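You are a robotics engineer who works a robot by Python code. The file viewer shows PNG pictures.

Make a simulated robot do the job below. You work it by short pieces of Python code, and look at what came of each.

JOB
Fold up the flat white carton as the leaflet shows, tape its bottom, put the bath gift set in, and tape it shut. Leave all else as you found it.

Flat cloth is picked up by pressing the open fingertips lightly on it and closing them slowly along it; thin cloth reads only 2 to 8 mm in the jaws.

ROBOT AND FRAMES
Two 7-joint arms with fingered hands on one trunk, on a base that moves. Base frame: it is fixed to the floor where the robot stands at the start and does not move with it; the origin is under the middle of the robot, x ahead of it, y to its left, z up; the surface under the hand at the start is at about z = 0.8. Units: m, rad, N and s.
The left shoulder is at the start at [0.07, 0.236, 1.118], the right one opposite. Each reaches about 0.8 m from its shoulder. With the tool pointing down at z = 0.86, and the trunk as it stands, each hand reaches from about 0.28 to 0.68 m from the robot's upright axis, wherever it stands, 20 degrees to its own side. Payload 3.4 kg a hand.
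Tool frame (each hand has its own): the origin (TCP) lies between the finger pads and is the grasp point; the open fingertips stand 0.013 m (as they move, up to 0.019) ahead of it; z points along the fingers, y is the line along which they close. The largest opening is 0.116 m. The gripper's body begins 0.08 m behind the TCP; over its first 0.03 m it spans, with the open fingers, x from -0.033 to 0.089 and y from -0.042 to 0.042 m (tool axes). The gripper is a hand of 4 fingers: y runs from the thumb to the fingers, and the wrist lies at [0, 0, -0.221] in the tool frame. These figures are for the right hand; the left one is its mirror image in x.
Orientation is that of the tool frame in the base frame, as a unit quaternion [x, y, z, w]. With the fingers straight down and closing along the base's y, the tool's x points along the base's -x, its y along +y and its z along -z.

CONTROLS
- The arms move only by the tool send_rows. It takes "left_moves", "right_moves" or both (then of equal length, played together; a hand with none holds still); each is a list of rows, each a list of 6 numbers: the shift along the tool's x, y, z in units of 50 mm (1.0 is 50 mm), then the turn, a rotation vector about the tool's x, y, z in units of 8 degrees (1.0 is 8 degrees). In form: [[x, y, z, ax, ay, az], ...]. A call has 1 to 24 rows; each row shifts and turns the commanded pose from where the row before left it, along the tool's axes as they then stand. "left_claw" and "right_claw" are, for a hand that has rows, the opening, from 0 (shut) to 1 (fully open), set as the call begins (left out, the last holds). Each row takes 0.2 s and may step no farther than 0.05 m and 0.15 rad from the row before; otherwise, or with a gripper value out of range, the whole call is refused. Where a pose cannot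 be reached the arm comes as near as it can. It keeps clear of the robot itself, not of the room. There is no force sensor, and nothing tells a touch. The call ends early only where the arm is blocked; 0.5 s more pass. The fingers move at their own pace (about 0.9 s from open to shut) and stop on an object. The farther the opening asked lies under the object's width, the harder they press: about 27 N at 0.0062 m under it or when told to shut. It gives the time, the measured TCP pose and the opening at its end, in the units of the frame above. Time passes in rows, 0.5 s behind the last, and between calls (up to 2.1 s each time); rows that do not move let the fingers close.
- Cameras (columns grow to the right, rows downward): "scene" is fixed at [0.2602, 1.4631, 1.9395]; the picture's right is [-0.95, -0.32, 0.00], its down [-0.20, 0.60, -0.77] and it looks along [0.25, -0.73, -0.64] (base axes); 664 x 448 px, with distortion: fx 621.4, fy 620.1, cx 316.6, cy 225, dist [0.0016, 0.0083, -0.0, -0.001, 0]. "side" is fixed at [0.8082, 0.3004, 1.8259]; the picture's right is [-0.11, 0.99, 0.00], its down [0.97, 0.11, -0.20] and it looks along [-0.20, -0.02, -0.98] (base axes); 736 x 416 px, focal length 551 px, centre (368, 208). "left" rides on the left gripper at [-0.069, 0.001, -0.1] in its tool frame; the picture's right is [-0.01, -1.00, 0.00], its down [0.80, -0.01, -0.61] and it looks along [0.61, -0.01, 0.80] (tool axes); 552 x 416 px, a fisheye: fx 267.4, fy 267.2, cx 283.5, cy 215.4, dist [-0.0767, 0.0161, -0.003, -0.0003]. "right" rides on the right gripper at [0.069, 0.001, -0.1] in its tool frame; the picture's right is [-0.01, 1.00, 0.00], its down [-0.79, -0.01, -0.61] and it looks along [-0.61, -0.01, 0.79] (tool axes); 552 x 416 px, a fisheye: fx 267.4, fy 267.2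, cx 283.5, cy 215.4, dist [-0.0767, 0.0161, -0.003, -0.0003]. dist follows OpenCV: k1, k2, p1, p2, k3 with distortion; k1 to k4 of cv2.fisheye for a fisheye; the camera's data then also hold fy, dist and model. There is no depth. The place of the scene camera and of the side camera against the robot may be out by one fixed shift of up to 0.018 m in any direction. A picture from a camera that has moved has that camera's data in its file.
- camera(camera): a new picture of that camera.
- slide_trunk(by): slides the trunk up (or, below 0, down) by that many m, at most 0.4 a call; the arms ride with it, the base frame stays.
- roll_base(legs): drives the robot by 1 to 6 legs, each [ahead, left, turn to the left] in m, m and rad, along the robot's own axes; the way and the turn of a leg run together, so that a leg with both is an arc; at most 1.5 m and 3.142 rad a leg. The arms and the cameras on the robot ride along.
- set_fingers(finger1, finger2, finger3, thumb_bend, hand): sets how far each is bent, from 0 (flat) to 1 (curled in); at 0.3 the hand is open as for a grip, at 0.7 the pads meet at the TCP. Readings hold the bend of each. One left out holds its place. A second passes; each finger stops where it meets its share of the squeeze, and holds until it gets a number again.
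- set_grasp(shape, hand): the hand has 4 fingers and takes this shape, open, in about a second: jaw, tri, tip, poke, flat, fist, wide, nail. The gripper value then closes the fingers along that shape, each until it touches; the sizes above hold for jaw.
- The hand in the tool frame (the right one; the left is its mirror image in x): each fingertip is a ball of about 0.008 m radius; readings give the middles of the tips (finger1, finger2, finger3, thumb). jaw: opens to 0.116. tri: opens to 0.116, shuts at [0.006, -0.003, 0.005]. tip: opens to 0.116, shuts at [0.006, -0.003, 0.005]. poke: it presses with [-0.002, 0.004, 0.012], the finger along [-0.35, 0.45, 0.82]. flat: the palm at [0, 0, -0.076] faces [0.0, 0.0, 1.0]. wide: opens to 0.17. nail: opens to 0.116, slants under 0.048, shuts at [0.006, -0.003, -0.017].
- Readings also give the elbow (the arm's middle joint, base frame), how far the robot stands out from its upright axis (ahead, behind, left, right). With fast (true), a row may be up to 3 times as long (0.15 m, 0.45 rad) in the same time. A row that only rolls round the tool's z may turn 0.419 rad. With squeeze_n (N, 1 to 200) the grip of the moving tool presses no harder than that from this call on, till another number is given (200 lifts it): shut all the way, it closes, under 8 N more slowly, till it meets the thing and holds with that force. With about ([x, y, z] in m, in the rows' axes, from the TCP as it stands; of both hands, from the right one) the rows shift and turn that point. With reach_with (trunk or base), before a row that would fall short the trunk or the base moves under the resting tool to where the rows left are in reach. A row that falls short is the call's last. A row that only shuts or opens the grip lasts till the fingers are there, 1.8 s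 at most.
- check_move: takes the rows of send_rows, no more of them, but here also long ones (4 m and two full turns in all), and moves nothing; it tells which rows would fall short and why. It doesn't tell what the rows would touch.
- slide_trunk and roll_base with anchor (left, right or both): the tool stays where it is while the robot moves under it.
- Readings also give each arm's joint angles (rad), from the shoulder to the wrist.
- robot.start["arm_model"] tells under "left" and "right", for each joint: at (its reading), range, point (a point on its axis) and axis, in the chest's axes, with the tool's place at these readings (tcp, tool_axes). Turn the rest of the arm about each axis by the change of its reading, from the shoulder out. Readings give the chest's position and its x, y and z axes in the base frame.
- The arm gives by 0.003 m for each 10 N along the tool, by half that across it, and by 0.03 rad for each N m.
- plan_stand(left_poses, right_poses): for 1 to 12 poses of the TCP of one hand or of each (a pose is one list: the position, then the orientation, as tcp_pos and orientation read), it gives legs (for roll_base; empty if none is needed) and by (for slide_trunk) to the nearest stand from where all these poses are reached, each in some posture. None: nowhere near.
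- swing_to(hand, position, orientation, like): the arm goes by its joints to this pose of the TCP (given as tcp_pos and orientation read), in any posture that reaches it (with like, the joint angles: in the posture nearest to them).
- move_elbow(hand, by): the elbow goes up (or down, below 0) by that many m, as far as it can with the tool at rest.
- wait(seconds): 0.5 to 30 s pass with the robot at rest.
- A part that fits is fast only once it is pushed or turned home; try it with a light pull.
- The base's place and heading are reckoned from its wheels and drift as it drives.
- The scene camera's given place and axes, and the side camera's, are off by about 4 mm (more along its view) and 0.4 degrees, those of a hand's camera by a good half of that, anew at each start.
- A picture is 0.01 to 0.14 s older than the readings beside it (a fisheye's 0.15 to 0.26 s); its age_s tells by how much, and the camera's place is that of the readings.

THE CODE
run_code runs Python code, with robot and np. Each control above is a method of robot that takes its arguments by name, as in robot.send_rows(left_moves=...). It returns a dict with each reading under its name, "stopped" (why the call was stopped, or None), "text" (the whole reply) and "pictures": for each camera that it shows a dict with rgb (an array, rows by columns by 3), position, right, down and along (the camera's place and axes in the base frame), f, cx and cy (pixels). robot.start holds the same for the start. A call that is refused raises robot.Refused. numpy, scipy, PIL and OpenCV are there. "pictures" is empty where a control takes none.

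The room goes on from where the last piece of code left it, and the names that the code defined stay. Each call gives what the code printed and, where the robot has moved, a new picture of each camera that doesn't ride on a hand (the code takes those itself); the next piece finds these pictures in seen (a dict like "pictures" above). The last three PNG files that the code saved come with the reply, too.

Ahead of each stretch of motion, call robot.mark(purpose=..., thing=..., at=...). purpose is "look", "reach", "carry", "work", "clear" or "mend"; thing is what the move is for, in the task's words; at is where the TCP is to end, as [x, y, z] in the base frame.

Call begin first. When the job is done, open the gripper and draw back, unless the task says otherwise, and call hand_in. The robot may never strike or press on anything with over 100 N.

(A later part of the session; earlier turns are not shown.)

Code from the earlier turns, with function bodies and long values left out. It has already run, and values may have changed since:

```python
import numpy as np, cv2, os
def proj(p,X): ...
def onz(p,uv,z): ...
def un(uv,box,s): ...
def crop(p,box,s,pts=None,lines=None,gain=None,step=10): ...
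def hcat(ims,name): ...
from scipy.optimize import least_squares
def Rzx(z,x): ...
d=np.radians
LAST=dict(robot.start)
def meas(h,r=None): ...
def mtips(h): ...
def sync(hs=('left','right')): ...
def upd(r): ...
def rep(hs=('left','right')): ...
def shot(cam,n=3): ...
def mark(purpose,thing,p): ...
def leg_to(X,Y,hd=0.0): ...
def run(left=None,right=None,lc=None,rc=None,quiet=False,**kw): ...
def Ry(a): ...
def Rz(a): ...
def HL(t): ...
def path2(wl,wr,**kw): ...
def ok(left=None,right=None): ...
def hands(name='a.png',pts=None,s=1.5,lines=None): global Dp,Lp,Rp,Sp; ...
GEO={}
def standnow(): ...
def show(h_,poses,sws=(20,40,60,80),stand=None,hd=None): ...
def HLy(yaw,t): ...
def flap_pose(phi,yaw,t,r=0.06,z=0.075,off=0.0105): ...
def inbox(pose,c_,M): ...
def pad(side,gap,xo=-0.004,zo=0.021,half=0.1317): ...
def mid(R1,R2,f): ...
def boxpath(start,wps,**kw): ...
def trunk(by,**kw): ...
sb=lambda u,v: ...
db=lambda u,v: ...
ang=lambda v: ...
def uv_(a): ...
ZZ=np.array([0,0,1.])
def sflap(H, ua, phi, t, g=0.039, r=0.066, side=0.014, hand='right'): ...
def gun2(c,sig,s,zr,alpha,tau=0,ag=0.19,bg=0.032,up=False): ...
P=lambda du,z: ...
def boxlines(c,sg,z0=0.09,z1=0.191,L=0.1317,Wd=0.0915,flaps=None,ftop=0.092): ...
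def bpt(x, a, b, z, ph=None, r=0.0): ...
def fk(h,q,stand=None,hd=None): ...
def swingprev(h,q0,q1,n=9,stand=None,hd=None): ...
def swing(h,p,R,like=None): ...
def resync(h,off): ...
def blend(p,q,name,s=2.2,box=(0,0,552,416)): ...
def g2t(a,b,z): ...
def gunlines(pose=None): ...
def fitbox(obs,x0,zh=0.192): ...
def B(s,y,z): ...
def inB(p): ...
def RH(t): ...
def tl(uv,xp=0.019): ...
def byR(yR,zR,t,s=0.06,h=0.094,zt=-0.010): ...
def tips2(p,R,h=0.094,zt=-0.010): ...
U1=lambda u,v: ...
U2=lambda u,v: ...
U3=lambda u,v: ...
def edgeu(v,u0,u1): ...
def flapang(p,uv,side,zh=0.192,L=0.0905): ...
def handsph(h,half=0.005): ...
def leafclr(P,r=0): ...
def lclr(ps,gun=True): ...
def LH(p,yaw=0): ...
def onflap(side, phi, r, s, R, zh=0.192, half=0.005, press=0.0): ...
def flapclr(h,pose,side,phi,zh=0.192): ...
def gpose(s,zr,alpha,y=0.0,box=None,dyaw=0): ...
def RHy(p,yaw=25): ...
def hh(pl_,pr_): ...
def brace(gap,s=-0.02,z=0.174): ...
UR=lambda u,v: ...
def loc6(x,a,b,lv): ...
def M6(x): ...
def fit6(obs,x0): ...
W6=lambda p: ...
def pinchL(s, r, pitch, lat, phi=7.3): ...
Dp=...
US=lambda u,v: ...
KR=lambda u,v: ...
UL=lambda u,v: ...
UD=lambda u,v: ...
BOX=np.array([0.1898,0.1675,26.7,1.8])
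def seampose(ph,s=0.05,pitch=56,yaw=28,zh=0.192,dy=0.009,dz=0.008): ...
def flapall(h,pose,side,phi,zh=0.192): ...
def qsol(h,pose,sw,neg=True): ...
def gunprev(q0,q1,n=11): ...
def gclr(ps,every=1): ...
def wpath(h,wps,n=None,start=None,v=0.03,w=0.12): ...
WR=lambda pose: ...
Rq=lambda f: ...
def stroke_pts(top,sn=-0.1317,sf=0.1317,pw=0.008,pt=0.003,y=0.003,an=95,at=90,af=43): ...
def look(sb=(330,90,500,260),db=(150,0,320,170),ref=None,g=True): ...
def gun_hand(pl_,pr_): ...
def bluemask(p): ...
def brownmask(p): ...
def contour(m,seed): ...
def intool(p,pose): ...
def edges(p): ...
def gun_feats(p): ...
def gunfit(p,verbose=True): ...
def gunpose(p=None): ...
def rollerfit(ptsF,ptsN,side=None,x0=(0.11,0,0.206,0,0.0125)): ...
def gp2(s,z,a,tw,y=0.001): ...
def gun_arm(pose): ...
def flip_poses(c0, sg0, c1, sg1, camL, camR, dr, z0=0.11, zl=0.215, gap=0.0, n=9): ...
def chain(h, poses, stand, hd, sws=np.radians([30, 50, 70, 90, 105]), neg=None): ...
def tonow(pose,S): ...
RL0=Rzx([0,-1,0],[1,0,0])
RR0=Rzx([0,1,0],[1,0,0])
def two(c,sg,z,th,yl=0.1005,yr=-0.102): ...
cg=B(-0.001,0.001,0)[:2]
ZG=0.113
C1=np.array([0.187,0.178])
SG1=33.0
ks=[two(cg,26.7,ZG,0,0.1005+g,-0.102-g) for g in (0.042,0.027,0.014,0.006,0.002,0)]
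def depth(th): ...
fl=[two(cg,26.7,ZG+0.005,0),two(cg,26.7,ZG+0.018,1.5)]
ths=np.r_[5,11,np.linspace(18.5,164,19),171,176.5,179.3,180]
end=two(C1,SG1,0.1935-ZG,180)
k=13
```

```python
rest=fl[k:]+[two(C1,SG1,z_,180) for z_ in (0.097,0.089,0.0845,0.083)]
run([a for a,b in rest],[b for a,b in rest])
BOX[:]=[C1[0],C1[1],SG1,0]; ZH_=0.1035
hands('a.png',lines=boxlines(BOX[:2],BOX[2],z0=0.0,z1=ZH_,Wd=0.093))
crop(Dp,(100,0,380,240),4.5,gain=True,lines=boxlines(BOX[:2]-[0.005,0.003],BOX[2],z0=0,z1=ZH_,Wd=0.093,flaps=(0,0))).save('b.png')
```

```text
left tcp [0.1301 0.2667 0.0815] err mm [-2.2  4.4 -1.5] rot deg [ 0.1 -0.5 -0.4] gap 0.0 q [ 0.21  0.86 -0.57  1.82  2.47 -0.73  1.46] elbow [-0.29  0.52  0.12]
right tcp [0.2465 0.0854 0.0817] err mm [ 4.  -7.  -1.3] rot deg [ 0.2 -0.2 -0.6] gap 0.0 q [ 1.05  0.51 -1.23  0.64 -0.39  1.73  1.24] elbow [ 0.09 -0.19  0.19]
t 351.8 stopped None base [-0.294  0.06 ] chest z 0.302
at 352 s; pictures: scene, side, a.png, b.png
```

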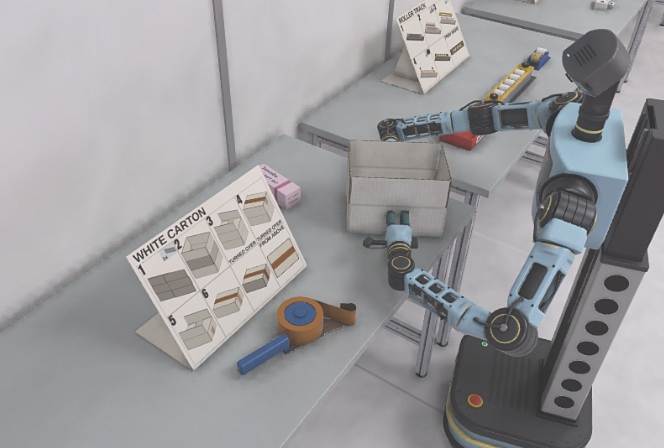

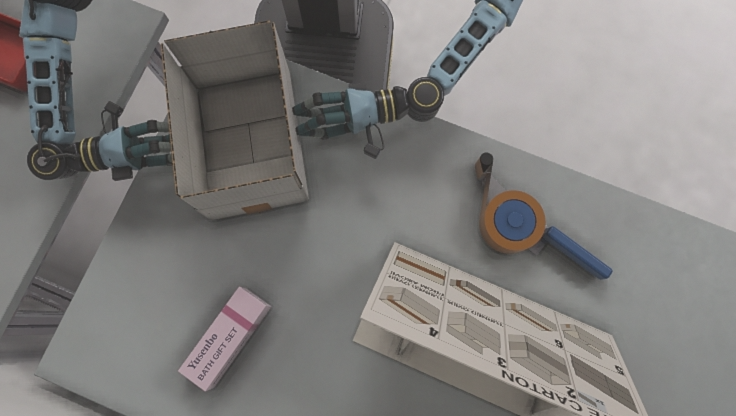

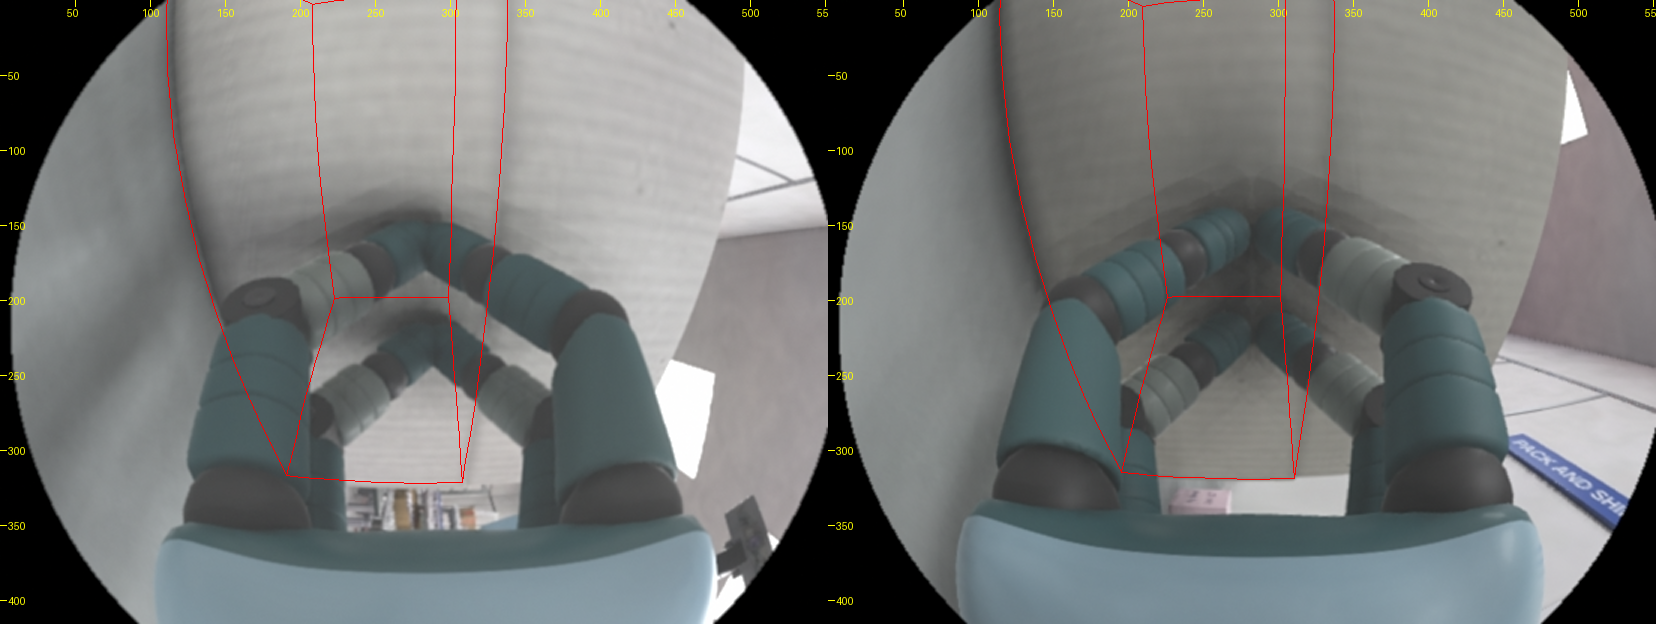

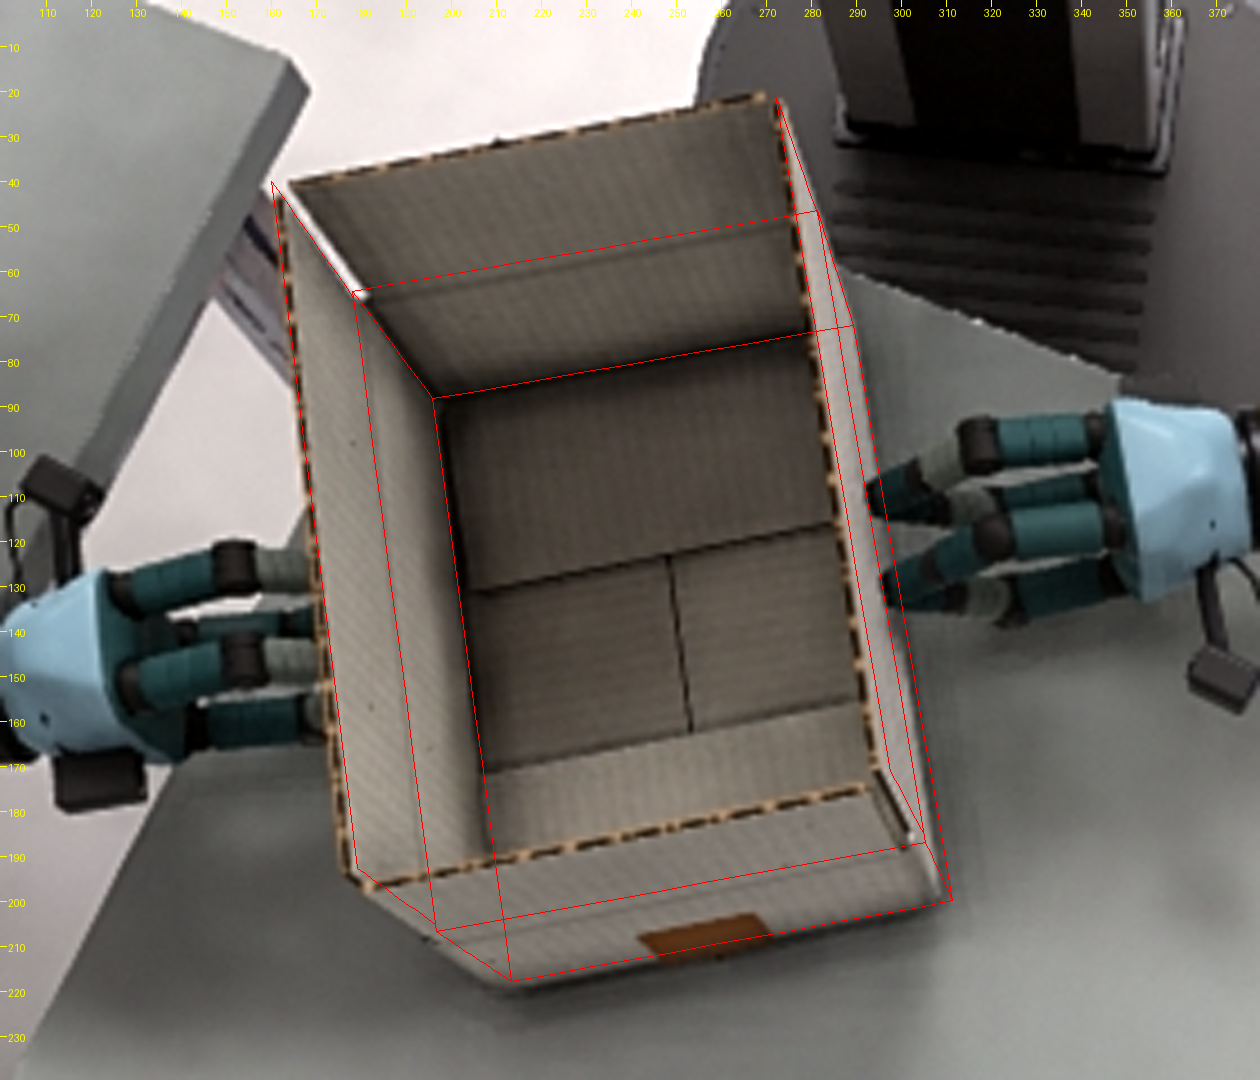

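```python
Dz=shot('side',n=10); Sz=shot('scene',n=10)
hcat([crop(Dz,(170,280,280,400),8,gain=True),crop(Sz,(250,155,310,215),13,gain=True)],'a.png')
hcat([crop(Dz,(150,15,200,75),9,gain=True),crop(Dz,(255,10,305,70),9,gain=True),crop(Dz,(165,170,215,230),9,gain=True),crop(Dz,(272,155,322,215),9,gain=True)],'b.png')
```

```text
at 352 s; pictures: a.png, b.png
```

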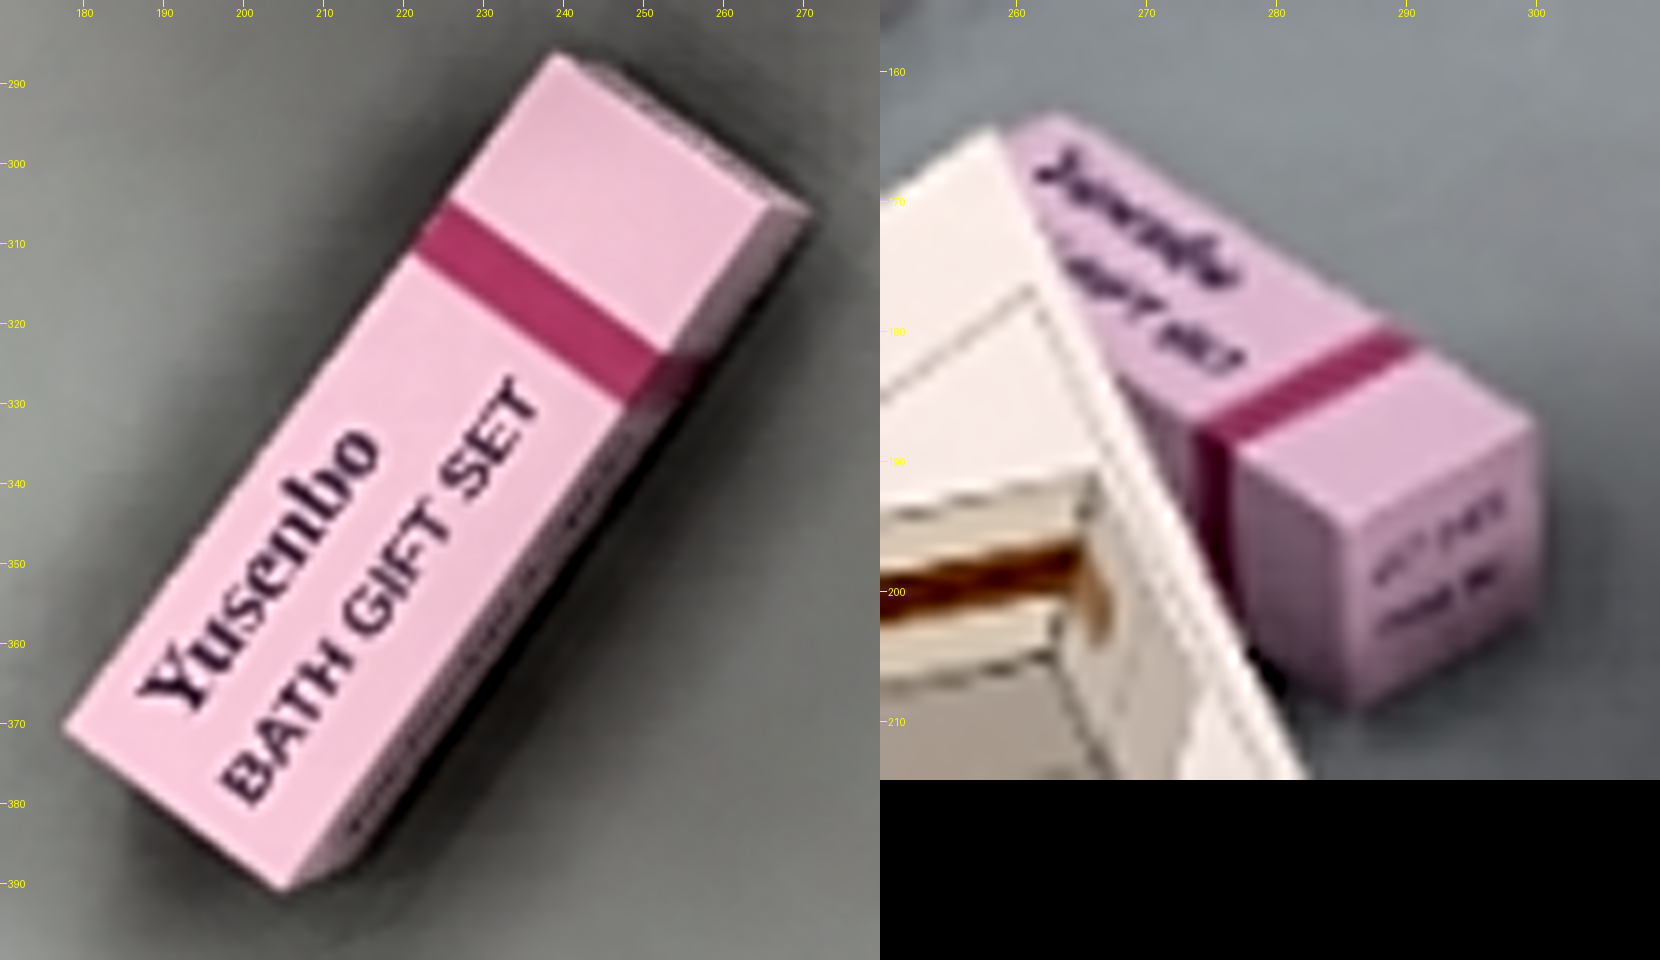

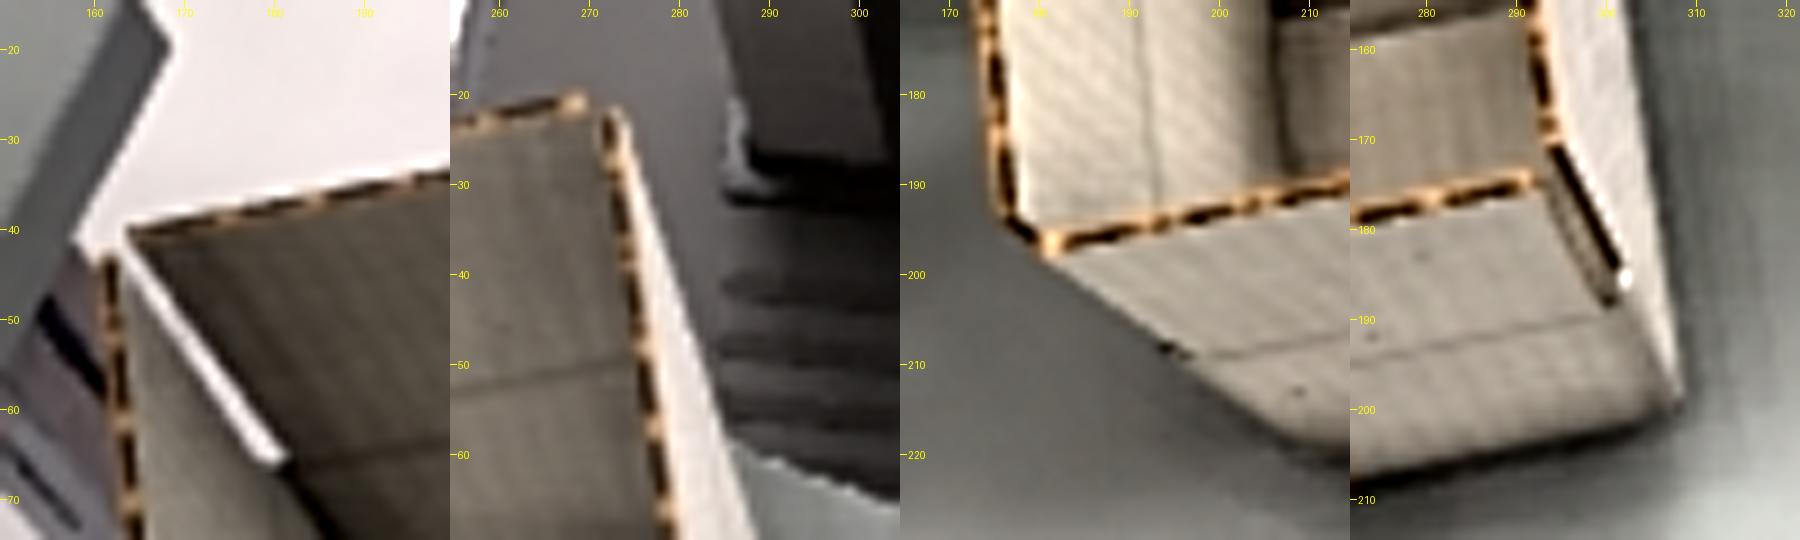

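```python
U1=lambda u,v:un((u,v),(170,280),8); U2=lambda u,v:un((u-880,v),(250,155),13)
gobs=[(Dz,U1(556,50),(-1,-1,1)),(Dz,U1(770,204),(-1,1,1)),(Dz,U1(282,894),(1,1,1)),(Dz,U1(60,728),(1,-1,1)),(Dz,U1(815,211),(-1,1,0)),
      (Sz,U2(1536,416),(-1,-1,1)),(Sz,U2(1347,525),(-1,1,1)),(Sz,U2(1056,110),(1,-1,1)),(Sz,U2(1352,712),(-1,1,0)),(Sz,U2(1540,600),(-1,-1,0))]
def gpt(x,k): return np.array([x[0],x[1],0])+Rz(x[2])@[k[0]*x[3]/2,k[1]*x[4]/2,k[2]*x[5]]
s=least_squares(lambda x:np.concatenate([proj(p,gpt(x,k)+(np.array([x[6],x[7],0]) if p is Sz else 0))[0]-uv for p,uv,k in gobs]),[0.527,0.29,-12,0.171,0.06,0.052,0,0]); print(s.x.round(4),s.fun.round(1)); GIFT=s.x[:6].copy(); GIFT[:2]+=[0.005,0.003]
P=lambda uv,z=0.1935: inB(onz(Dz,uv,z)+[0.005,0.003,0]).round(4)
print('right long',P((161.8,43)),P((176.2,194))); print('left long',P((271.8,22.3)),P((293.6,170.3)))
print('near short',P((163.3,40.3)),P((269.7,20.7))); print('far short',P((179.5,196.8)),P((293,174.2)))
print('hinge',P((181,66.3),0.1035),P((196.5,209.3),0.1035),P((302,185.5),0.1035))
```

```text
[  0.5279   0.2892 -12.117    0.1717   0.0583   0.0527   0.0015  -0.0006] [-0.1 -0.   0.2  0.  -0.1 -0.1  0.2  0.2 -0.2 -0.1  0.2  0.2 -0.3 -0.1  0.2 -0.2 -0.2 -0.2  0.1  0.3]
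right long [-0.1242 -0.0899  0.1935] [ 0.1296 -0.0966  0.1935]
left long [-0.1275  0.0906  0.1935] [0.1259 0.0856 0.1935]
near short [-0.1284 -0.087   0.1935] [-0.131   0.0876  0.1935]
far short [ 0.1349 -0.0922  0.1935] [0.1318 0.0837 0.1935]
hinge [-0.1269 -0.0883  0.1035] [ 0.1361 -0.0937  0.1035] [0.1284 0.0878 0.1035]
at 352 s; pictures: none, as the robot has not moved
```

```python
BOX[:]=[*B(0.002,-0.002,0)[:2],31.8,-1.0]; ZH=0.1035
def LG(yaw,pitch=82): return Rz(yaw)@Ry(-(90-pitch))@HL(90)@Rz(180)     # left, fingers down, camera on the far side
print(LG(0).round(2))
GP=np.array([GIFT[0],GIFT[1],0.031]); RGF=LG(GIFT[2])
def sf2(end,phi,t,r=0.066,g=0.039,zh=ZH,y0=0.0):
    # end -1: near flap, right hand; end +1: far flap, left hand
    u=-end*uv_(BOX[2]); e=np.sin(d(phi))*u+np.cos(d(phi))*ZZ; n=-np.cos(d(phi))*u+np.sin(d(phi))*ZZ
    z_=np.cos(d(t))*u-np.sin(d(t))*ZZ; R=Rzx(z_,uv_(BOX[2]+90)); yin=R[:,1]*np.sign(R[:,1]@(u+0.3*ZZ))
    return B(end*0.130,end*0.015+y0,zh)+r*e+0.0105*n-g*yin-0.005*R[:,2],R
arc=((-10,64,0.07),(0,64,0.068),(25,70,0.066),(50,77,0.066),(72,83,0.066),(92,88,0.066),(112,90,0.069),(129,90,0.078))
Lseq=[(GP+[0,0,0.10],RGF),(GP,RGF),(GP+[-0.03,0,0.12],RGF),(np.array([0.42,0.26,0.26]),RGF),(B(0,0,0.26),RGF),(B(0,0,0.18),LG(-35)),(B(0,0,0.14),LG(BOX[2]-90)),(B(0,0,0.04),LG(BOX[2]-90)),(B(0,0,0.14),LG(BOX[2]-90)),(B(0.05,0,0.25),LG(BOX[2]-90))]+[sf2(1,*a) for a in arc]
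Rseq=[sf2(-1,*a) for a in arc]
for S in (([-0.27,0.25,0.33],-45),([-0.27,0.25,0.38],-45),([-0.25,0.25,0.35],-42),([-0.25,0.27,0.35],-35),([-0.24,0.28,0.36],-35),([-0.235,0.29,0.38],-38)):
    st_=np.array(S[0])+Rz(S[1])@[0.006,0,0]
    mL=[chain('left',Lseq,st_,S[1],neg=ng,sws=np.radians([30,50,70,90,105,120])) for ng in (True,False)]; mR=[chain('right',Rseq,st_,S[1],neg=ng) for ng in (True,False)]
    sh=st_+Rz(S[1])@GEO['left']['S']; leg=Rz(-S[1])@(np.array([0.05,0.05,0])-[*S[0][:2],0])
    print(S,'D %.3f'%np.linalg.norm(GP-0.221*RGF[:,2]-sh),'L',[round(m[0],2) for m in mL],'R',[round(m[0],2) for m in mR],'leg',leg[:2].round(3))
S=([-0.25,0.27,0.35],-40); show('left',Lseq[::2],sws=(50,80,110),stand=np.array(S[0]),hd=S[1]); show('right',Rseq[::3],sws=(50,80,110),stand=np.array(S[0]),hd=S[1]); rep()
```

```text
[[-0.99 -0.    0.14]
 [-0.    1.   -0.  ]
 [-0.14 -0.   -0.99]]
([-0.27, 0.25, 0.33], -45) D 0.565 L [-0.5, -0.5] R [np.float64(0.11), np.float64(0.04)] leg [0.368 0.085]
([-0.27, 0.25, 0.38], -45) D 0.574 L [-0.5, -0.5] R [np.float64(0.1), np.float64(0.03)] leg [0.368 0.085]
([-0.25, 0.25, 0.35], -42) D 0.556 L [-0.5, np.float64(0.15)] R [np.float64(0.24), np.float64(0.15)] leg [0.357 0.052]
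([-0.25, 0.27, 0.35], -35) D 0.580 L [-1, -1] R [np.float64(0.18), np.float64(0.18)] leg [ 0.372 -0.008]
([-0.24, 0.28, 0.36], -35) D 0.575 L [-0.5, np.float64(0.32)] R [np.float64(0.15), np.float64(0.15)] leg [ 0.369 -0.022]
([-0.235, 0.29, 0.38], -38) D 0.567 L [-0.5, np.float64(0.29)] R [np.float64(0.18), np.float64(0.18)] leg [ 0.372 -0.014]
[0.533 0.292 0.131] 50:(0.7|0.9 -1.6 1.8) 50:(0.7|-2.3 1.6 -1.3) 80:(0.7|1.4 -1.5 1.9) 80:(0.7|-1.8 1.5 -1.3) 110:(0.7|1.9 -1.3 1.9) 110:(0.7|-1.3 1.3 -1.3)
[0.503 0.292 0.151] 50:(1.0|0.9 -1.8 1.9) 50:(1.0|-2.2 1.8 -1.2) 80:(1.0|1.4 -1.6 2.0) 80:(1.0|-1.8 1.6 -1.1) 110:(1.0|1.8 -1.3 2.0) 110:(1.0|-1.3 1.3 -1.1)
[0.19  0.177 0.26 ] 80:(2.1|-1.5 1.9 0.1) 110:(2.1|-1.2 1.5 -0.1) 110:(2.1|-1.2 1.5 -0.1)
[0.19  0.177 0.14 ] 80:(2.3|1.4 -1.6 2.3) 80:(2.3|-1.7 1.6 -0.8) 110:(2.3|1.7 -1.2 2.3) 110:(2.3|-1.5 1.2 -0.8) 110:(2.3|1.7 -1.2 2.3) 110:(2.3|-1.5 1.2 -0.8)
[0.19  0.177 0.14 ] 80:(2.3|1.4 -1.6 2.3) 80:(2.3|-1.7 1.6 -0.8) 110:(2.3|1.7 -1.2 2.3) 110:(2.3|-1.5 1.2 -0.8) 110:(2.3|1.7 -1.2 2.3) 110:(2.3|-1.5 1.2 -0.8)
[0.343 0.29  0.158] 80:(1.4|1.9 -1.8 1.4) 80:(1.4|-1.2 1.8 -1.7) 110:(1.4|2.3 -1.5 1.3) 110:(1.4|-0.8 1.5 -1.9) 110:(1.4|2.3 -1.5 1.3) 110:(1.4|-0.8 1.5 -1.9)
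[0.309 0.269 0.159] 80:(1.7|1.8 -1.7 1.6) 80:(1.7|-1.3 1.7 -1.5) 110:(1.7|2.2 -1.4 1.5) 110:(1.7|-0.9 1.4 -1.7)
[0.275 0.248 0.134] 80:(1.9|1.6 -1.7 1.9) 80:(1.9|-1.6 1.7 -1.3) 110:(1.9|1.9 -1.3 1.8) 110:(1.9|-1.2 1.3 -1.4)
[0.268 0.243 0.092] 80:(2.0|1.4 -1.6 2.0) 80:(2.0|-1.8 1.6 -1.2) 110:(2.0|1.7 -1.2 2.0) 110:(2.0|-1.4 1.2 -1.2) 110:(2.0|1.7 -1.2 2.0) 110:(2.0|-1.4 1.2 -1.2)
[0.036 0.065 0.158] 50:(2.2|1.1 -1.7 0.2) 50:(2.2|-2.1 1.7 -2.9) 80:(2.2|1.3 -1.3 0.4) 80:(2.2|-1.8 1.3 -2.8) 110:(2.2|1.6 -0.9 0.4) 110:(2.2|-1.6 0.9 -2.7)
[0.091 0.099 0.15 ] 50:(1.8|1.0 -1.9 0.2) 50:(1.8|-2.1 1.9 -2.9) 80:(1.8|1.4 -1.5 0.4) 80:(1.8|-1.7 1.5 -2.8) 110:(1.8|1.8 -1.1 0.3) 110:(1.8|-1.4 1.1 -2.8)
[0.112 0.111 0.092] 50:(1.5|1.0 -1.9 0.1) 80:(1.5|1.4 -1.6 0.3) 80:(1.5|-1.8 1.6 -2.9) 110:(1.5|1.8 -1.3 0.3) 110:(1.5|-1.3 1.3 -2.9)
left tcp [0.1301 0.2667 0.0815] err mm [-2.2  4.4 -1.5] rot deg [ 0.1 -0.5 -0.4] gap 0.0 q [ 0.21  0.86 -0.57  1.82  2.47 -0.73  1.46] elbow [-0.29  0.52  0.12]
right tcp [0.2465 0.0854 0.0817] err mm [ 4.  -7.  -1.3] rot deg [ 0.2 -0.2 -0.6] gap 0.0 q [ 1.05  0.51 -1.23  0.64 -0.39  1.73  1.24] elbow [ 0.09 -0.19  0.19]
t 351.8 stopped None base [-0.294  0.06 ] chest z 0.302
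at 352 s; pictures: none, as the robot has not moved
```

```python
def sf2(end,phi,t,r=0.066,g=0.039,zh=ZH,y0=0.015):
    # end -1: near flap, right hand; end +1: far flap, left hand; both cameras on the carton's right side
    u=-end*uv_(BOX[2]); e=np.sin(d(phi))*u+np.cos(d(phi))*ZZ; n=-np.cos(d(phi))*u+np.sin(d(phi))*ZZ
    z_=np.cos(d(t))*u-np.sin(d(t))*ZZ; R=Rzx(z_,end*uv_(BOX[2]+90)); yin=R[:,1]*np.sign(R[:,1]@(u+0.3*ZZ))
    return B(end*0.130,y0,zh)+r*e+0.0105*n-g*yin-0.005*R[:,2],R
cw=BOX[2]-90
Lseq=[(np.array([0.341,0.277,0.27]),RGF),(np.array([0.45,0.29,0.2]),RGF),(GP+[0,0,0.10],RGF),(GP,RGF),(GP+[-0.03,0,0.12],LG(-20)),(np.array([0.42,0.26,0.235]),LG(-40)),(np.array([0.30,0.22,0.245]),LG(-70)),(B(0,0,0.245),LG(cw-45)),(B(0,0,0.19),LG(cw-45)),(B(0,0,0.16),LG(cw-20)),(B(0,0,0.14),LG(cw)),(B(0,0,0.04),LG(cw)),(B(0,0,0.14),LG(cw)),(B(0.05,0,0.23),LG(cw)),(B(0.16,0,0.23),LG(cw))]+[sf2(1,*a) for a in arc]
Rseq=[sf2(-1,*a) for a in arc]
for S in (([-0.235,0.29,0.38],-40),([-0.225,0.29,0.40],-42),([-0.215,0.30,0.42],-42),([-0.21,0.31,0.40],-36)):
    st_=np.array(S[0])+Rz(S[1])@[0.006,0,0]
    mL=chain('left',Lseq,st_,S[1],neg=True,sws=np.radians([50,70,90,105,120])); mR=chain('right',Rseq,st_,S[1],neg=False)
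    sh=st_+Rz(S[1])@GEO['left']['S']; leg=Rz(-S[1])@(np.array([0.05,0.05,0])-[*S[0][:2],0])
    print(S,'D %.3f'%np.linalg.norm(GP-0.221*RGF[:,2]-sh),'L',round(mL[0],2),'R',round(mR[0],2),'leg',leg[:2].round(3))
S=([-0.22,0.29,0.40],-42); show('left',Lseq[:16],sws=(70,90,110),stand=np.array(S[0]),hd=S[1]); show('right',Rseq[::3],sws=(50,80,110),stand=np.array(S[0]),hd=S[1])
```

```text
([-0.235, 0.29, 0.38], -40) D 0.561 L 0.25 R 0.14 leg [ 0.373 -0.001]
([-0.225, 0.29, 0.4], -42) D 0.551 L 0.2 R 0.15 leg [0.365 0.006]
([-0.215, 0.3, 0.42], -42) D 0.549 L 0.22 R 0.13 leg [ 0.364 -0.008]
([-0.21, 0.31, 0.4], -36) D 0.560 L 0.28 R 0.0 leg [ 0.363 -0.058]
[0.341 0.277 0.27 ] 70:(2.0|1.4 -1.9 2.7) 70:(2.0|-1.7 1.9 -0.5) 90:(2.0|1.6 -1.7 2.7) 90:(2.0|-1.5 1.7 -0.5) 90:(2.0|1.6 -1.7 2.7) 90:(2.0|-1.5 1.7 -0.5) 110:(2.0|1.9 -1.4 2.6) 110:(2.0|-1.3 1.4 -0.5)
[0.45 0.29 0.2 ] 70:(1.6|1.2 -1.7 2.3) 70:(1.6|-1.9 1.7 -0.8) 90:(1.6|1.5 -1.5 2.4) 90:(1.6|-1.6 1.5 -0.8) 110:(1.6|1.8 -1.3 2.4) 110:(1.6|-1.4 1.3 -0.8) 110:(1.6|1.8 -1.3 2.4) 110:(1.6|-1.4 1.3 -0.8)
[0.533 0.292 0.131] 70:(1.0|1.2 -1.5 2.0) 70:(1.0|-2.0 1.5 -1.1) 90:(1.0|1.5 -1.4 2.1) 90:(1.0|-1.7 1.4 -1.1) 110:(1.0|1.8 -1.2 2.1) 110:(1.0|-1.4 1.2 -1.1)
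[0.533 0.292 0.031] 70:(0.8|1.1 -1.3 2.0) 70:(0.8|-2.1 1.3 -1.2) 90:(0.8|1.4 -1.2 2.0) 90:(0.8|-1.7 1.2 -1.1) 110:(0.8|1.7 -1.1 2.0) 110:(0.8|-1.4 1.1 -1.1)
[0.503 0.292 0.151] 70:(1.2|1.2 -1.6 2.0) 70:(1.2|-2.0 1.6 -1.1) 90:(1.2|1.5 -1.4 2.1) 90:(1.2|-1.7 1.4 -1.1) 110:(1.2|1.8 -1.2 2.0) 110:(1.2|-1.4 1.2 -1.1)
[0.42  0.26  0.235] 70:(1.6|1.3 -1.8 2.0) 70:(1.6|-1.8 1.8 -1.2) 90:(1.6|1.6 -1.5 2.0) 90:(1.6|-1.5 1.5 -1.2) 110:(1.6|1.9 -1.3 1.9) 110:(1.6|-1.3 1.3 -1.2) 110:(1.6|1.9 -1.3 1.9) 110:(1.6|-1.3 1.3 -1.2)
[0.3   0.22  0.245] 70:(2.0|1.5 -1.8 1.8) 70:(2.0|-1.7 1.8 -1.3) 90:(2.0|1.7 -1.5 1.8) 90:(2.0|-1.5 1.5 -1.3) 110:(2.0|1.9 -1.3 1.8) 110:(2.0|-1.2 1.3 -1.4)
[0.19  0.177 0.245] 70:(2.2|1.6 -1.8 1.6) 70:(2.2|-1.6 1.8 -1.5) 90:(2.2|1.7 -1.5 1.6) 90:(2.2|-1.4 1.5 -1.5) 110:(2.2|1.9 -1.3 1.5) 110:(2.2|-1.2 1.3 -1.6) 110:(2.2|1.9 -1.3 1.5) 110:(2.2|-1.2 1.3 -1.6)
[0.19  0.177 0.19 ] 70:(2.3|1.4 -1.7 1.6) 70:(2.3|-1.7 1.7 -1.6) 90:(2.3|1.6 -1.4 1.6) 90:(2.3|-1.5 1.4 -1.5) 110:(2.3|1.8 -1.1 1.6) 110:(2.3|-1.4 1.1 -1.6) 110:(2.3|1.8 -1.1 1.6) 110:(2.3|-1.4 1.1 -1.6)
[0.19  0.177 0.16 ] 70:(2.3|1.3 -1.7 2.0) 70:(2.3|-1.9 1.7 -1.1) 90:(2.3|1.4 -1.4 2.1) 90:(2.3|-1.7 1.4 -1.0) 110:(2.3|1.6 -1.1 2.1) 110:(2.3|-1.5 1.1 -1.0) 110:(2.3|1.6 -1.1 2.1) 110:(2.3|-1.5 1.1 -1.0)
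[0.19  0.177 0.14 ] 70:(2.3|1.2 -1.7 2.4) 70:(2.3|-2.0 1.7 -0.7) 90:(2.3|1.3 -1.4 2.5) 90:(2.3|-1.8 1.4 -0.7) 110:(2.3|1.5 -1.1 2.5) 110:(2.3|-1.6 1.1 -0.6) 110:(2.3|1.5 -1.1 2.5) 110:(2.3|-1.6 1.1 -0.6)
[0.19  0.177 0.04 ] 70:(2.2|0.9 -1.5 2.3) 70:(2.2|-2.2 1.5 -0.8) 90:(2.2|1.1 -1.2 2.5) 90:(2.2|-2.1 1.2 -0.6) 110:(2.2|1.2 -1.0 2.6) 110:(2.2|-2.0 1.0 -0.5)
[0.19  0.177 0.14 ] 70:(2.3|1.2 -1.7 2.4) 70:(2.3|-2.0 1.7 -0.7) 90:(2.3|1.3 -1.4 2.5) 90:(2.3|-1.8 1.4 -0.7) 110:(2.3|1.5 -1.1 2.5) 110:(2.3|-1.6 1.1 -0.6) 110:(2.3|1.5 -1.1 2.5) 110:(2.3|-1.6 1.1 -0.6)
[0.232 0.204 0.23 ] 70:(2.2|1.4 -1.8 2.3) 70:(2.2|-1.7 1.8 -0.9) 90:(2.2|1.6 -1.5 2.3) 90:(2.2|-1.5 1.5 -0.9) 110:(2.2|1.8 -1.3 2.2) 110:(2.2|-1.3 1.3 -0.9) 110:(2.2|1.8 -1.3 2.2) 110:(2.2|-1.3 1.3 -0.9)
[0.326 0.262 0.23 ] 70:(2.0|1.4 -1.8 1.9) 70:(2.0|-1.7 1.8 -1.3) 90:(2.0|1.6 -1.5 1.9) 90:(2.0|-1.5 1.5 -1.2) 90:(2.0|1.6 -1.5 1.9) 90:(2.0|-1.5 1.5 -1.2) 110:(2.0|1.9 -1.2 1.8) 110:(2.0|-1.3 1.2 -1.3)
[0.343 0.29  0.158] 70:(1.6|1.7 -1.8 1.5) 70:(1.6|-1.4 1.8 -1.6) 90:(1.6|2.0 -1.5 1.5) 90:(1.6|-1.2 1.5 -1.7) 110:(1.6|2.2 -1.3 1.3) 110:(1.6|-0.9 1.3 -1.8) 110:(1.6|2.2 -1.3 1.3) 110:(1.6|-0.9 1.3 -1.8)
[0.021 0.09  0.158] 50:(2.4|1.0 -1.6 -3.0) 50:(2.4|-2.2 1.6 0.2) 80:(2.4|1.2 -1.2 -2.7) 80:(2.4|-2.0 1.2 0.4) 110:(2.4|1.3 -0.8 -2.6) 110:(2.4|-1.8 0.8 0.6)
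[0.075 0.124 0.15 ] 50:(2.0|1.0 -1.8 -2.9) 50:(2.0|-2.2 1.8 0.3) 80:(2.0|1.3 -1.4 -2.7) 80:(2.0|-1.8 1.4 0.4) 110:(2.0|1.6 -1.0 -2.7) 110:(2.0|-1.5 1.0 0.5)
[0.096 0.137 0.092] 50:(1.6|0.9 -1.9 -3.0) 50:(1.6|-2.2 1.9 0.2) 80:(1.6|1.3 -1.5 -2.8) 80:(1.6|-1.8 1.5 0.4) 110:(1.6|1.7 -1.2 -2.8) 110:(1.6|-1.5 1.2 0.4)
at 352 s; pictures: none, as the robot has not moved
```

```python
ks=[two(C1,SG1,0.083,180,0.1005+g,-0.102-g) for g in (0.003,0.008,0.018,0.03,0.038,0.04)]
mark('clear','white carton',ks[-1][0][0])
if ok([a for a,b in ks],[b for a,b in ks]): run([a for a,b in ks],[b for a,b in ks]); trunk(0.088)
SG=(np.array([-0.228,0.29,0.39])+Rz(-41)@[0.006,0,0],-41)
TL=tonow((np.array([0.34,0.27,0.27]),LG(-22)),SG); TR=tonow((np.array([0.0,0.04,0.27]),sf2(-1,-10,70)[1]),SG); print(TL[0],TR[0])
def handclr(h,pose,half=0.02,top=0.1935):
    S=handsph(h,half); b=inB(pose[0]+S[:,:3]@pose[1].T)
    return round((np.linalg.norm(np.maximum(np.abs(b-[0,0,top/2])-[0.133,0.094,top/2],0),axis=1)-S[:,3]).min(),3)
def jprev(h,q0,q1,n=9):
    out=[]
    for f in np.linspace(0,1,n):
        p,R,pts=fk(h,np.array(q0)*(1-f)+np.array(q1)*f); out.append((p,R)); print(np.round(p,3),'z',R[:,2].round(2),'wr',pts[5].round(2),'el',pts[3].round(2),'box',handclr(h,(p,R)))
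    return out
JL=jprev('left',LAST['left_joint angles'],qsol('left',TL,90,True)); JR=jprev('right',LAST['right_joint angles'],qsol('right',TR,85,False))
```

```text
right hand would fall short: row 5 (row 5: the arm is stretched; short by 0.006 m and 0.0 rad; the last pose is in reach with the trunk moved by -0.05 m; with reach_with the robot looks for a place from which the rows are in reach)
left fingertips at the last pose, as now bent (base frame): [[0.482, 0.18, 0.876], [0.445, 0.169, 0.879], [0.445, 0.169, 0.888], [0.481, 0.179, 0.885]]
right fingertips at the last pose, as now bent (base frame): [[0.521, -0.093, 0.89], [0.558, -0.083, 0.89], [0.558, -0.083, 0.874], [0.522, -0.093, 0.874]]
[0.0278 0.5269 0.182 ] [0.0375 0.1165 0.182 ]
[0.129 0.264 0.084] z [ 0.54 -0.84  0.  ] wr [0.01 0.45 0.08] el [-0.29  0.51  0.12] box -0.0
[0.115 0.24  0.102] z [ 0.35 -0.93 -0.13] wr [0.04 0.44 0.13] el [-0.25  0.53  0.15] box -0.01
[0.101 0.239 0.105] z [ 0.21 -0.92 -0.32] wr [0.05 0.44 0.18] el [-0.23  0.55  0.18] box -0.01
[0.089 0.26  0.103] z [ 0.12 -0.84 -0.53] wr [0.06 0.45 0.22] el [-0.22  0.56  0.22] box 0.001
[0.081 0.301 0.103] z [ 0.09 -0.69 -0.72] wr [0.06 0.45 0.26] el [-0.22  0.57  0.26] box 0.036
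[0.075 0.354 0.111] z [ 0.09 -0.5  -0.86] wr [0.06 0.47 0.3 ] el [-0.23  0.57  0.29] box 0.074
[0.065 0.414 0.129] z [ 0.1  -0.3  -0.95] wr [0.04 0.48 0.34] el [-0.25  0.58  0.32] box 0.12
[0.05  0.473 0.153] z [ 0.11 -0.1  -0.99] wr [0.02 0.49 0.37] el [-0.27  0.58  0.34] box 0.173
[0.028 0.527 0.182] z [ 0.11  0.08 -0.99] wr [0.   0.51 0.4 ] el [-0.29  0.58  0.35] box 0.226
[0.243 0.082 0.083] z [-0.53  0.85 -0.  ] wr [ 0.36 -0.11  0.08] el [ 0.09 -0.19  0.19] box 0.003
[0.213 0.104 0.107] z [-0.65  0.75 -0.14] wr [ 0.36 -0.06  0.14] el [ 0.09 -0.2   0.2 ] box -0.012
[0.183 0.119 0.126] z [-0.71  0.63 -0.3 ] wr [ 0.34 -0.02  0.19] el [ 0.1  -0.2   0.22] box -0.014
[0.154 0.126 0.141] z [-0.71  0.52 -0.47] wr [0.31 0.01 0.25] el [ 0.1  -0.21  0.24] box -0.025
[0.127 0.129 0.152] z [-0.64  0.43 -0.64] wr [0.27 0.03 0.29] el [ 0.1  -0.22  0.25] box -0.016
[0.103 0.128 0.161] z [-0.52  0.35 -0.78] wr [0.22 0.05 0.33] el [ 0.1  -0.22  0.27] box -0.014
[0.081 0.126 0.168] z [-0.36  0.31 -0.88] wr [0.16 0.06 0.36] el [ 0.1  -0.23  0.29] box -0.014
[0.06  0.122 0.175] z [-0.17  0.31 -0.93] wr [0.1  0.05 0.38] el [ 0.1  -0.24  0.3 ] box -0.01
[0.037 0.117 0.182] z [ 0.01  0.34 -0.94] wr [0.04 0.04 0.39] el [ 0.09 -0.25  0.32] box -0.006
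at 352 s; pictures: scene, side
```

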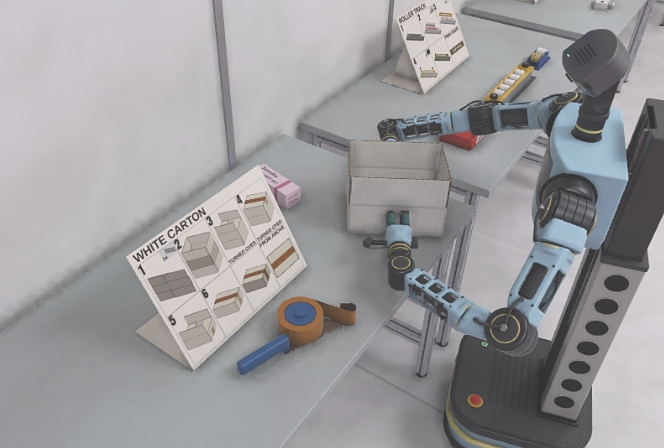

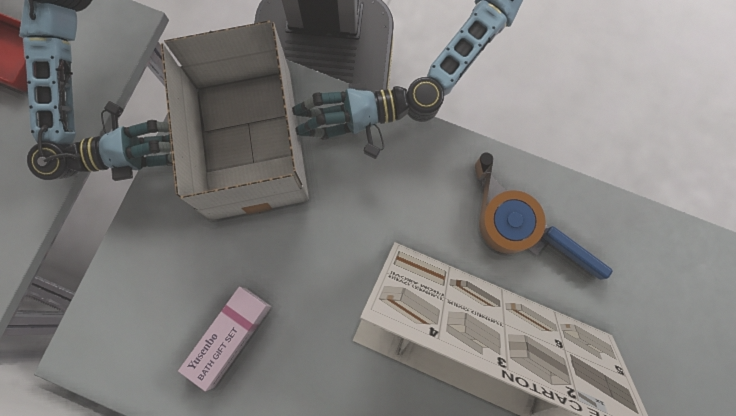

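```python
uB=uv_(SG1); ks=[]
for g,b_,z_ in ((0.003,0,0),(0.008,0.001,0.001),(0.017,0.008,0.008),(0.028,0.02,0.02),(0.036,0.028,0.028),(0.038,0.03,0.03)):
    a,b=two(C1,SG1,0.083+z_,180,0.1005+g,-0.102-g); ks.append((a,(b[0]-b_*uB,b[1])))
if ok([a for a,b in ks],[b for a,b in ks]):
    run([a for a,b in ks],[b for a,b in ks]); trunk(0.088)
    TL=tonow((np.array([0.34,0.27,0.27]),LG(-22)),SG); TR=tonow((np.array([0.0,0.04,0.27]),sf2(-1,-10,70)[1]),SG); print(TL[0],TR[0])
    JL=jprev('left',LAST['left_joint angles'],qsol('left',TL,90,True)); JR=jprev('right',LAST['right_joint angles'],qsol('right',TR,85,False))
```

```text
left tcp [0.1123 0.2939 0.1123] err mm [ 0.7 -0.3 -0.7] rot deg [-0.  -0.4  0.1] gap 0.0 q [ 0.11  0.95 -0.42  1.91  2.5  -0.76  1.53] elbow [-0.31  0.53  0.14]
right tcp [0.2378 0.042  0.1116] err mm [-0.3 -2.3 -1.4] rot deg [ 0.  -0.1 -0.1] gap 0.0 q [ 1.04  0.7  -1.2   0.87 -0.35  1.72  1.32] elbow [ 0.08 -0.24  0.19]
t 353.6 stopped None base [-0.294  0.06 ] chest z 0.302
left tcp [0.1125 0.2942 0.1973] err mm [0. 0. 0.] rot deg [0. 0. 0.] gap 0.0 q [ 0.11  0.94 -0.42  1.91  2.5  -0.76  1.52] elbow [-0.31  0.53  0.22]
right tcp [0.2377 0.0433 0.1996] err mm [0. 0. 0.] rot deg [0. 0. 0.] gap 0.0 q [ 1.06  0.71 -1.24  0.87 -0.32  1.71  1.3 ] elbow [ 0.08 -0.24  0.29]
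t 355.2 stopped None base [-0.294  0.06 ] chest z 0.39
[0.0282 0.5264 0.2696] [0.0379 0.116  0.2696]
[0.111 0.29  0.202] z [ 0.54 -0.84  0.01] wr [-0.01  0.48  0.2 ] el [-0.31  0.52  0.22] box 0.031
[0.1   0.26  0.213] z [ 0.36 -0.92 -0.12] wr [0.02 0.46 0.24] el [-0.28  0.54  0.25] box 0.01
[0.087 0.252 0.212] z [ 0.22 -0.92 -0.31] wr [0.04 0.46 0.28] el [-0.25  0.55  0.28] box 0.011
[0.077 0.268 0.206] z [ 0.13 -0.85 -0.52] wr [0.05 0.46 0.32] el [-0.24  0.56  0.31] box 0.028
[0.071 0.304 0.202] z [ 0.09 -0.7  -0.71] wr [0.05 0.46 0.36] el [-0.23  0.57  0.34] box 0.048
[0.067 0.354 0.206] z [ 0.09 -0.51 -0.85] wr [0.05 0.47 0.39] el [-0.24  0.58  0.37] box 0.09
[0.06  0.411 0.22 ] z [ 0.1  -0.31 -0.95] wr [0.04 0.48 0.43] el [-0.25  0.58  0.4 ] box 0.14
[0.048 0.471 0.242] z [ 0.12 -0.1  -0.99] wr [0.02 0.49 0.46] el [-0.27  0.58  0.42] box 0.193
[0.028 0.526 0.27 ] z [ 0.11  0.08 -0.99] wr [0.   0.51 0.49] el [-0.29  0.58  0.43] box 0.248
[0.235 0.039 0.203] z [-0.54  0.84 -0.  ] wr [ 0.35 -0.15  0.2 ] el [ 0.08 -0.24  0.29] box 0.035
[0.202 0.066 0.219] z [-0.66  0.74 -0.14] wr [ 0.35 -0.1   0.25] el [ 0.08 -0.24  0.3 ] box 0.001
[0.169 0.085 0.231] z [-0.71  0.63 -0.31] wr [ 0.33 -0.05  0.3 ] el [ 0.09 -0.24  0.32] box -0.006
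[0.139 0.097 0.239] z [-0.71  0.52 -0.48] wr [ 0.3  -0.02  0.35] el [ 0.09 -0.24  0.33] box 0.005
[0.113 0.105 0.245] z [-0.64  0.42 -0.64] wr [0.26 0.01 0.39] el [ 0.09 -0.24  0.35] box 0.02
[0.092 0.109 0.25 ] z [-0.52  0.35 -0.78] wr [0.21 0.03 0.42] el [ 0.1  -0.24  0.36] box 0.03
[0.073 0.112 0.255] z [-0.36  0.31 -0.88] wr [0.15 0.04 0.45] el [ 0.1  -0.25  0.37] box 0.042
[0.056 0.114 0.262] z [-0.18  0.31 -0.94] wr [0.09 0.05 0.47] el [ 0.1  -0.25  0.39] box 0.049
[0.038 0.116 0.27 ] z [ 0.01  0.34 -0.94] wr [0.04 0.04 0.48] el [ 0.1  -0.25  0.4 ] box 0.061
at 355 s; pictures: scene, side
```

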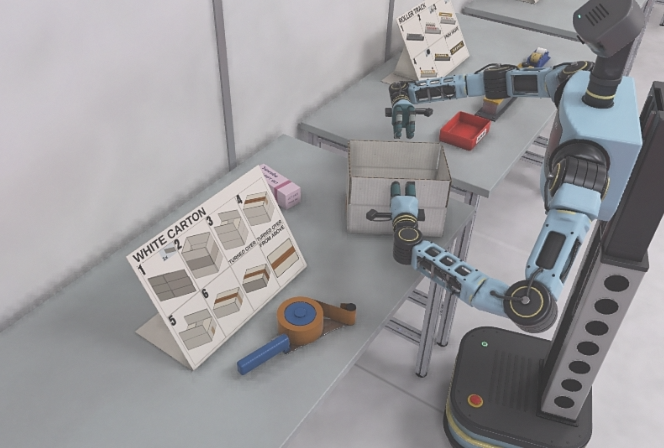

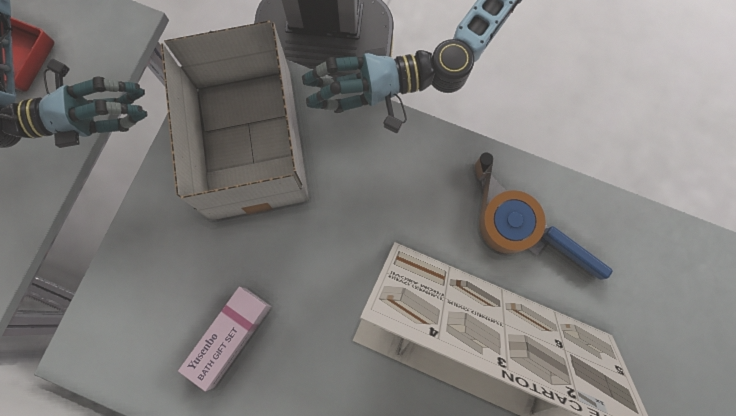

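```python
wl=[(np.array([0.10,0.335,0.23]),JL[2][1]),(np.array([0.075,0.405,0.255]),JL[4][1]),(np.array([0.05,0.47,0.265]),JL[6][1]),TL]
wr=[(np.array([0.205,0.005,0.25]),JR[2][1]),(np.array([0.14,0.03,0.285]),JR[4][1]),(np.array([0.08,0.07,0.285]),JR[6][1]),TR]
pl,pr=path2(wl,wr,w=0.13); print(len(pl),[handclr('left',x,0.055) for x in pl[:8]],[handclr('right',x,0.04) for x in pr[::2]],min(hh(a,b) for a,b in zip(pl,pr)))
if ok(pl,pr):
    mark('reach','bath gift set',GP); run(pl,pr,lc=0.8,rc=0.535)
    lg=leg_to(-0.228,0.29,d(-41)); print(lg)
    r=upd(robot.roll_base(legs=[lg])); sync(); rep(); print(standnow())
    def giftlines(x):
        cs=[(-1,-1),(1,-1),(1,1),(-1,1)]; o=[]
        for i in range(4):
            a,b=cs[i],cs[(i+1)%4]; o+=[(gpt(x,(*a,1)),gpt(x,(*b,1))),(gpt(x,(*a,0)),gpt(x,(*b,0))),(gpt(x,(*a,0)),gpt(x,(*a,1)))]
        return o
    hands('a.png',lines=giftlines(GIFT)+boxlines(BOX[:2],BOX[2],z0=ZH,z1=0.1935,L=0.131,Wd=0.091))
```

```text
25 [np.float64(0.035), np.float64(0.04), np.float64(0.047), np.float64(0.056), np.float64(0.065), np.float64(0.076), np.float64(0.087), np.float64(0.102)] [np.float64(0.035), np.float64(0.046), np.float64(0.053), np.float64(0.054), np.float64(0.055), np.float64(0.053), np.float64(0.055), np.float64(0.062), np.float64(0.07), np.float64(0.077), np.float64(0.072), np.float64(0.063), np.float64(0.059)] 0.2573
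left tcp [0.0267 0.5269 0.2722] err mm [-1.5  0.5  2.6] rot deg [-0.   0.2  0.1] gap 0.093 q [ 1.13  1.26 -0.74  1.97  1.48 -1.91  2.51] elbow [-0.27  0.58  0.37]
right tcp [0.036  0.1144 0.2704] err mm [-1.8 -1.6  0.8] rot deg [-0.3  0.1  0.1] gap 0.0618 q [ 1.48  0.75 -1.15  2.34 -1.48  1.54  0.32] elbow [ 0.1  -0.24  0.38]
t 361.9 stopped None base [-0.294  0.06 ] chest z 0.392
[0.015672292585571467, 0.2492557918307824, -0.9996797137402017]
left tcp [0.3363 0.2474 0.2724] err mm [0. 0. 0.] rot deg [0. 0. 0.] gap 0.093 q [ 1.13  1.26 -0.74  1.97  1.48 -1.92  2.51] elbow [0.23 0.53 0.37]
right tcp [-0.0142  0.0311  0.2694] err mm [0. 0. 0.] rot deg [0. 0. 0.] gap 0.0618 q [ 1.48  0.75 -1.15  2.34 -1.48  1.54  0.32] elbow [-0.29 -0.2   0.38]
t 365.0 stopped None base [-0.225  0.29 ] chest z 0.392
(array([-0.2234,  0.2889,  0.3925]), np.float64(-43.31018223144576))
at 365 s; pictures: scene, side, a.png
```

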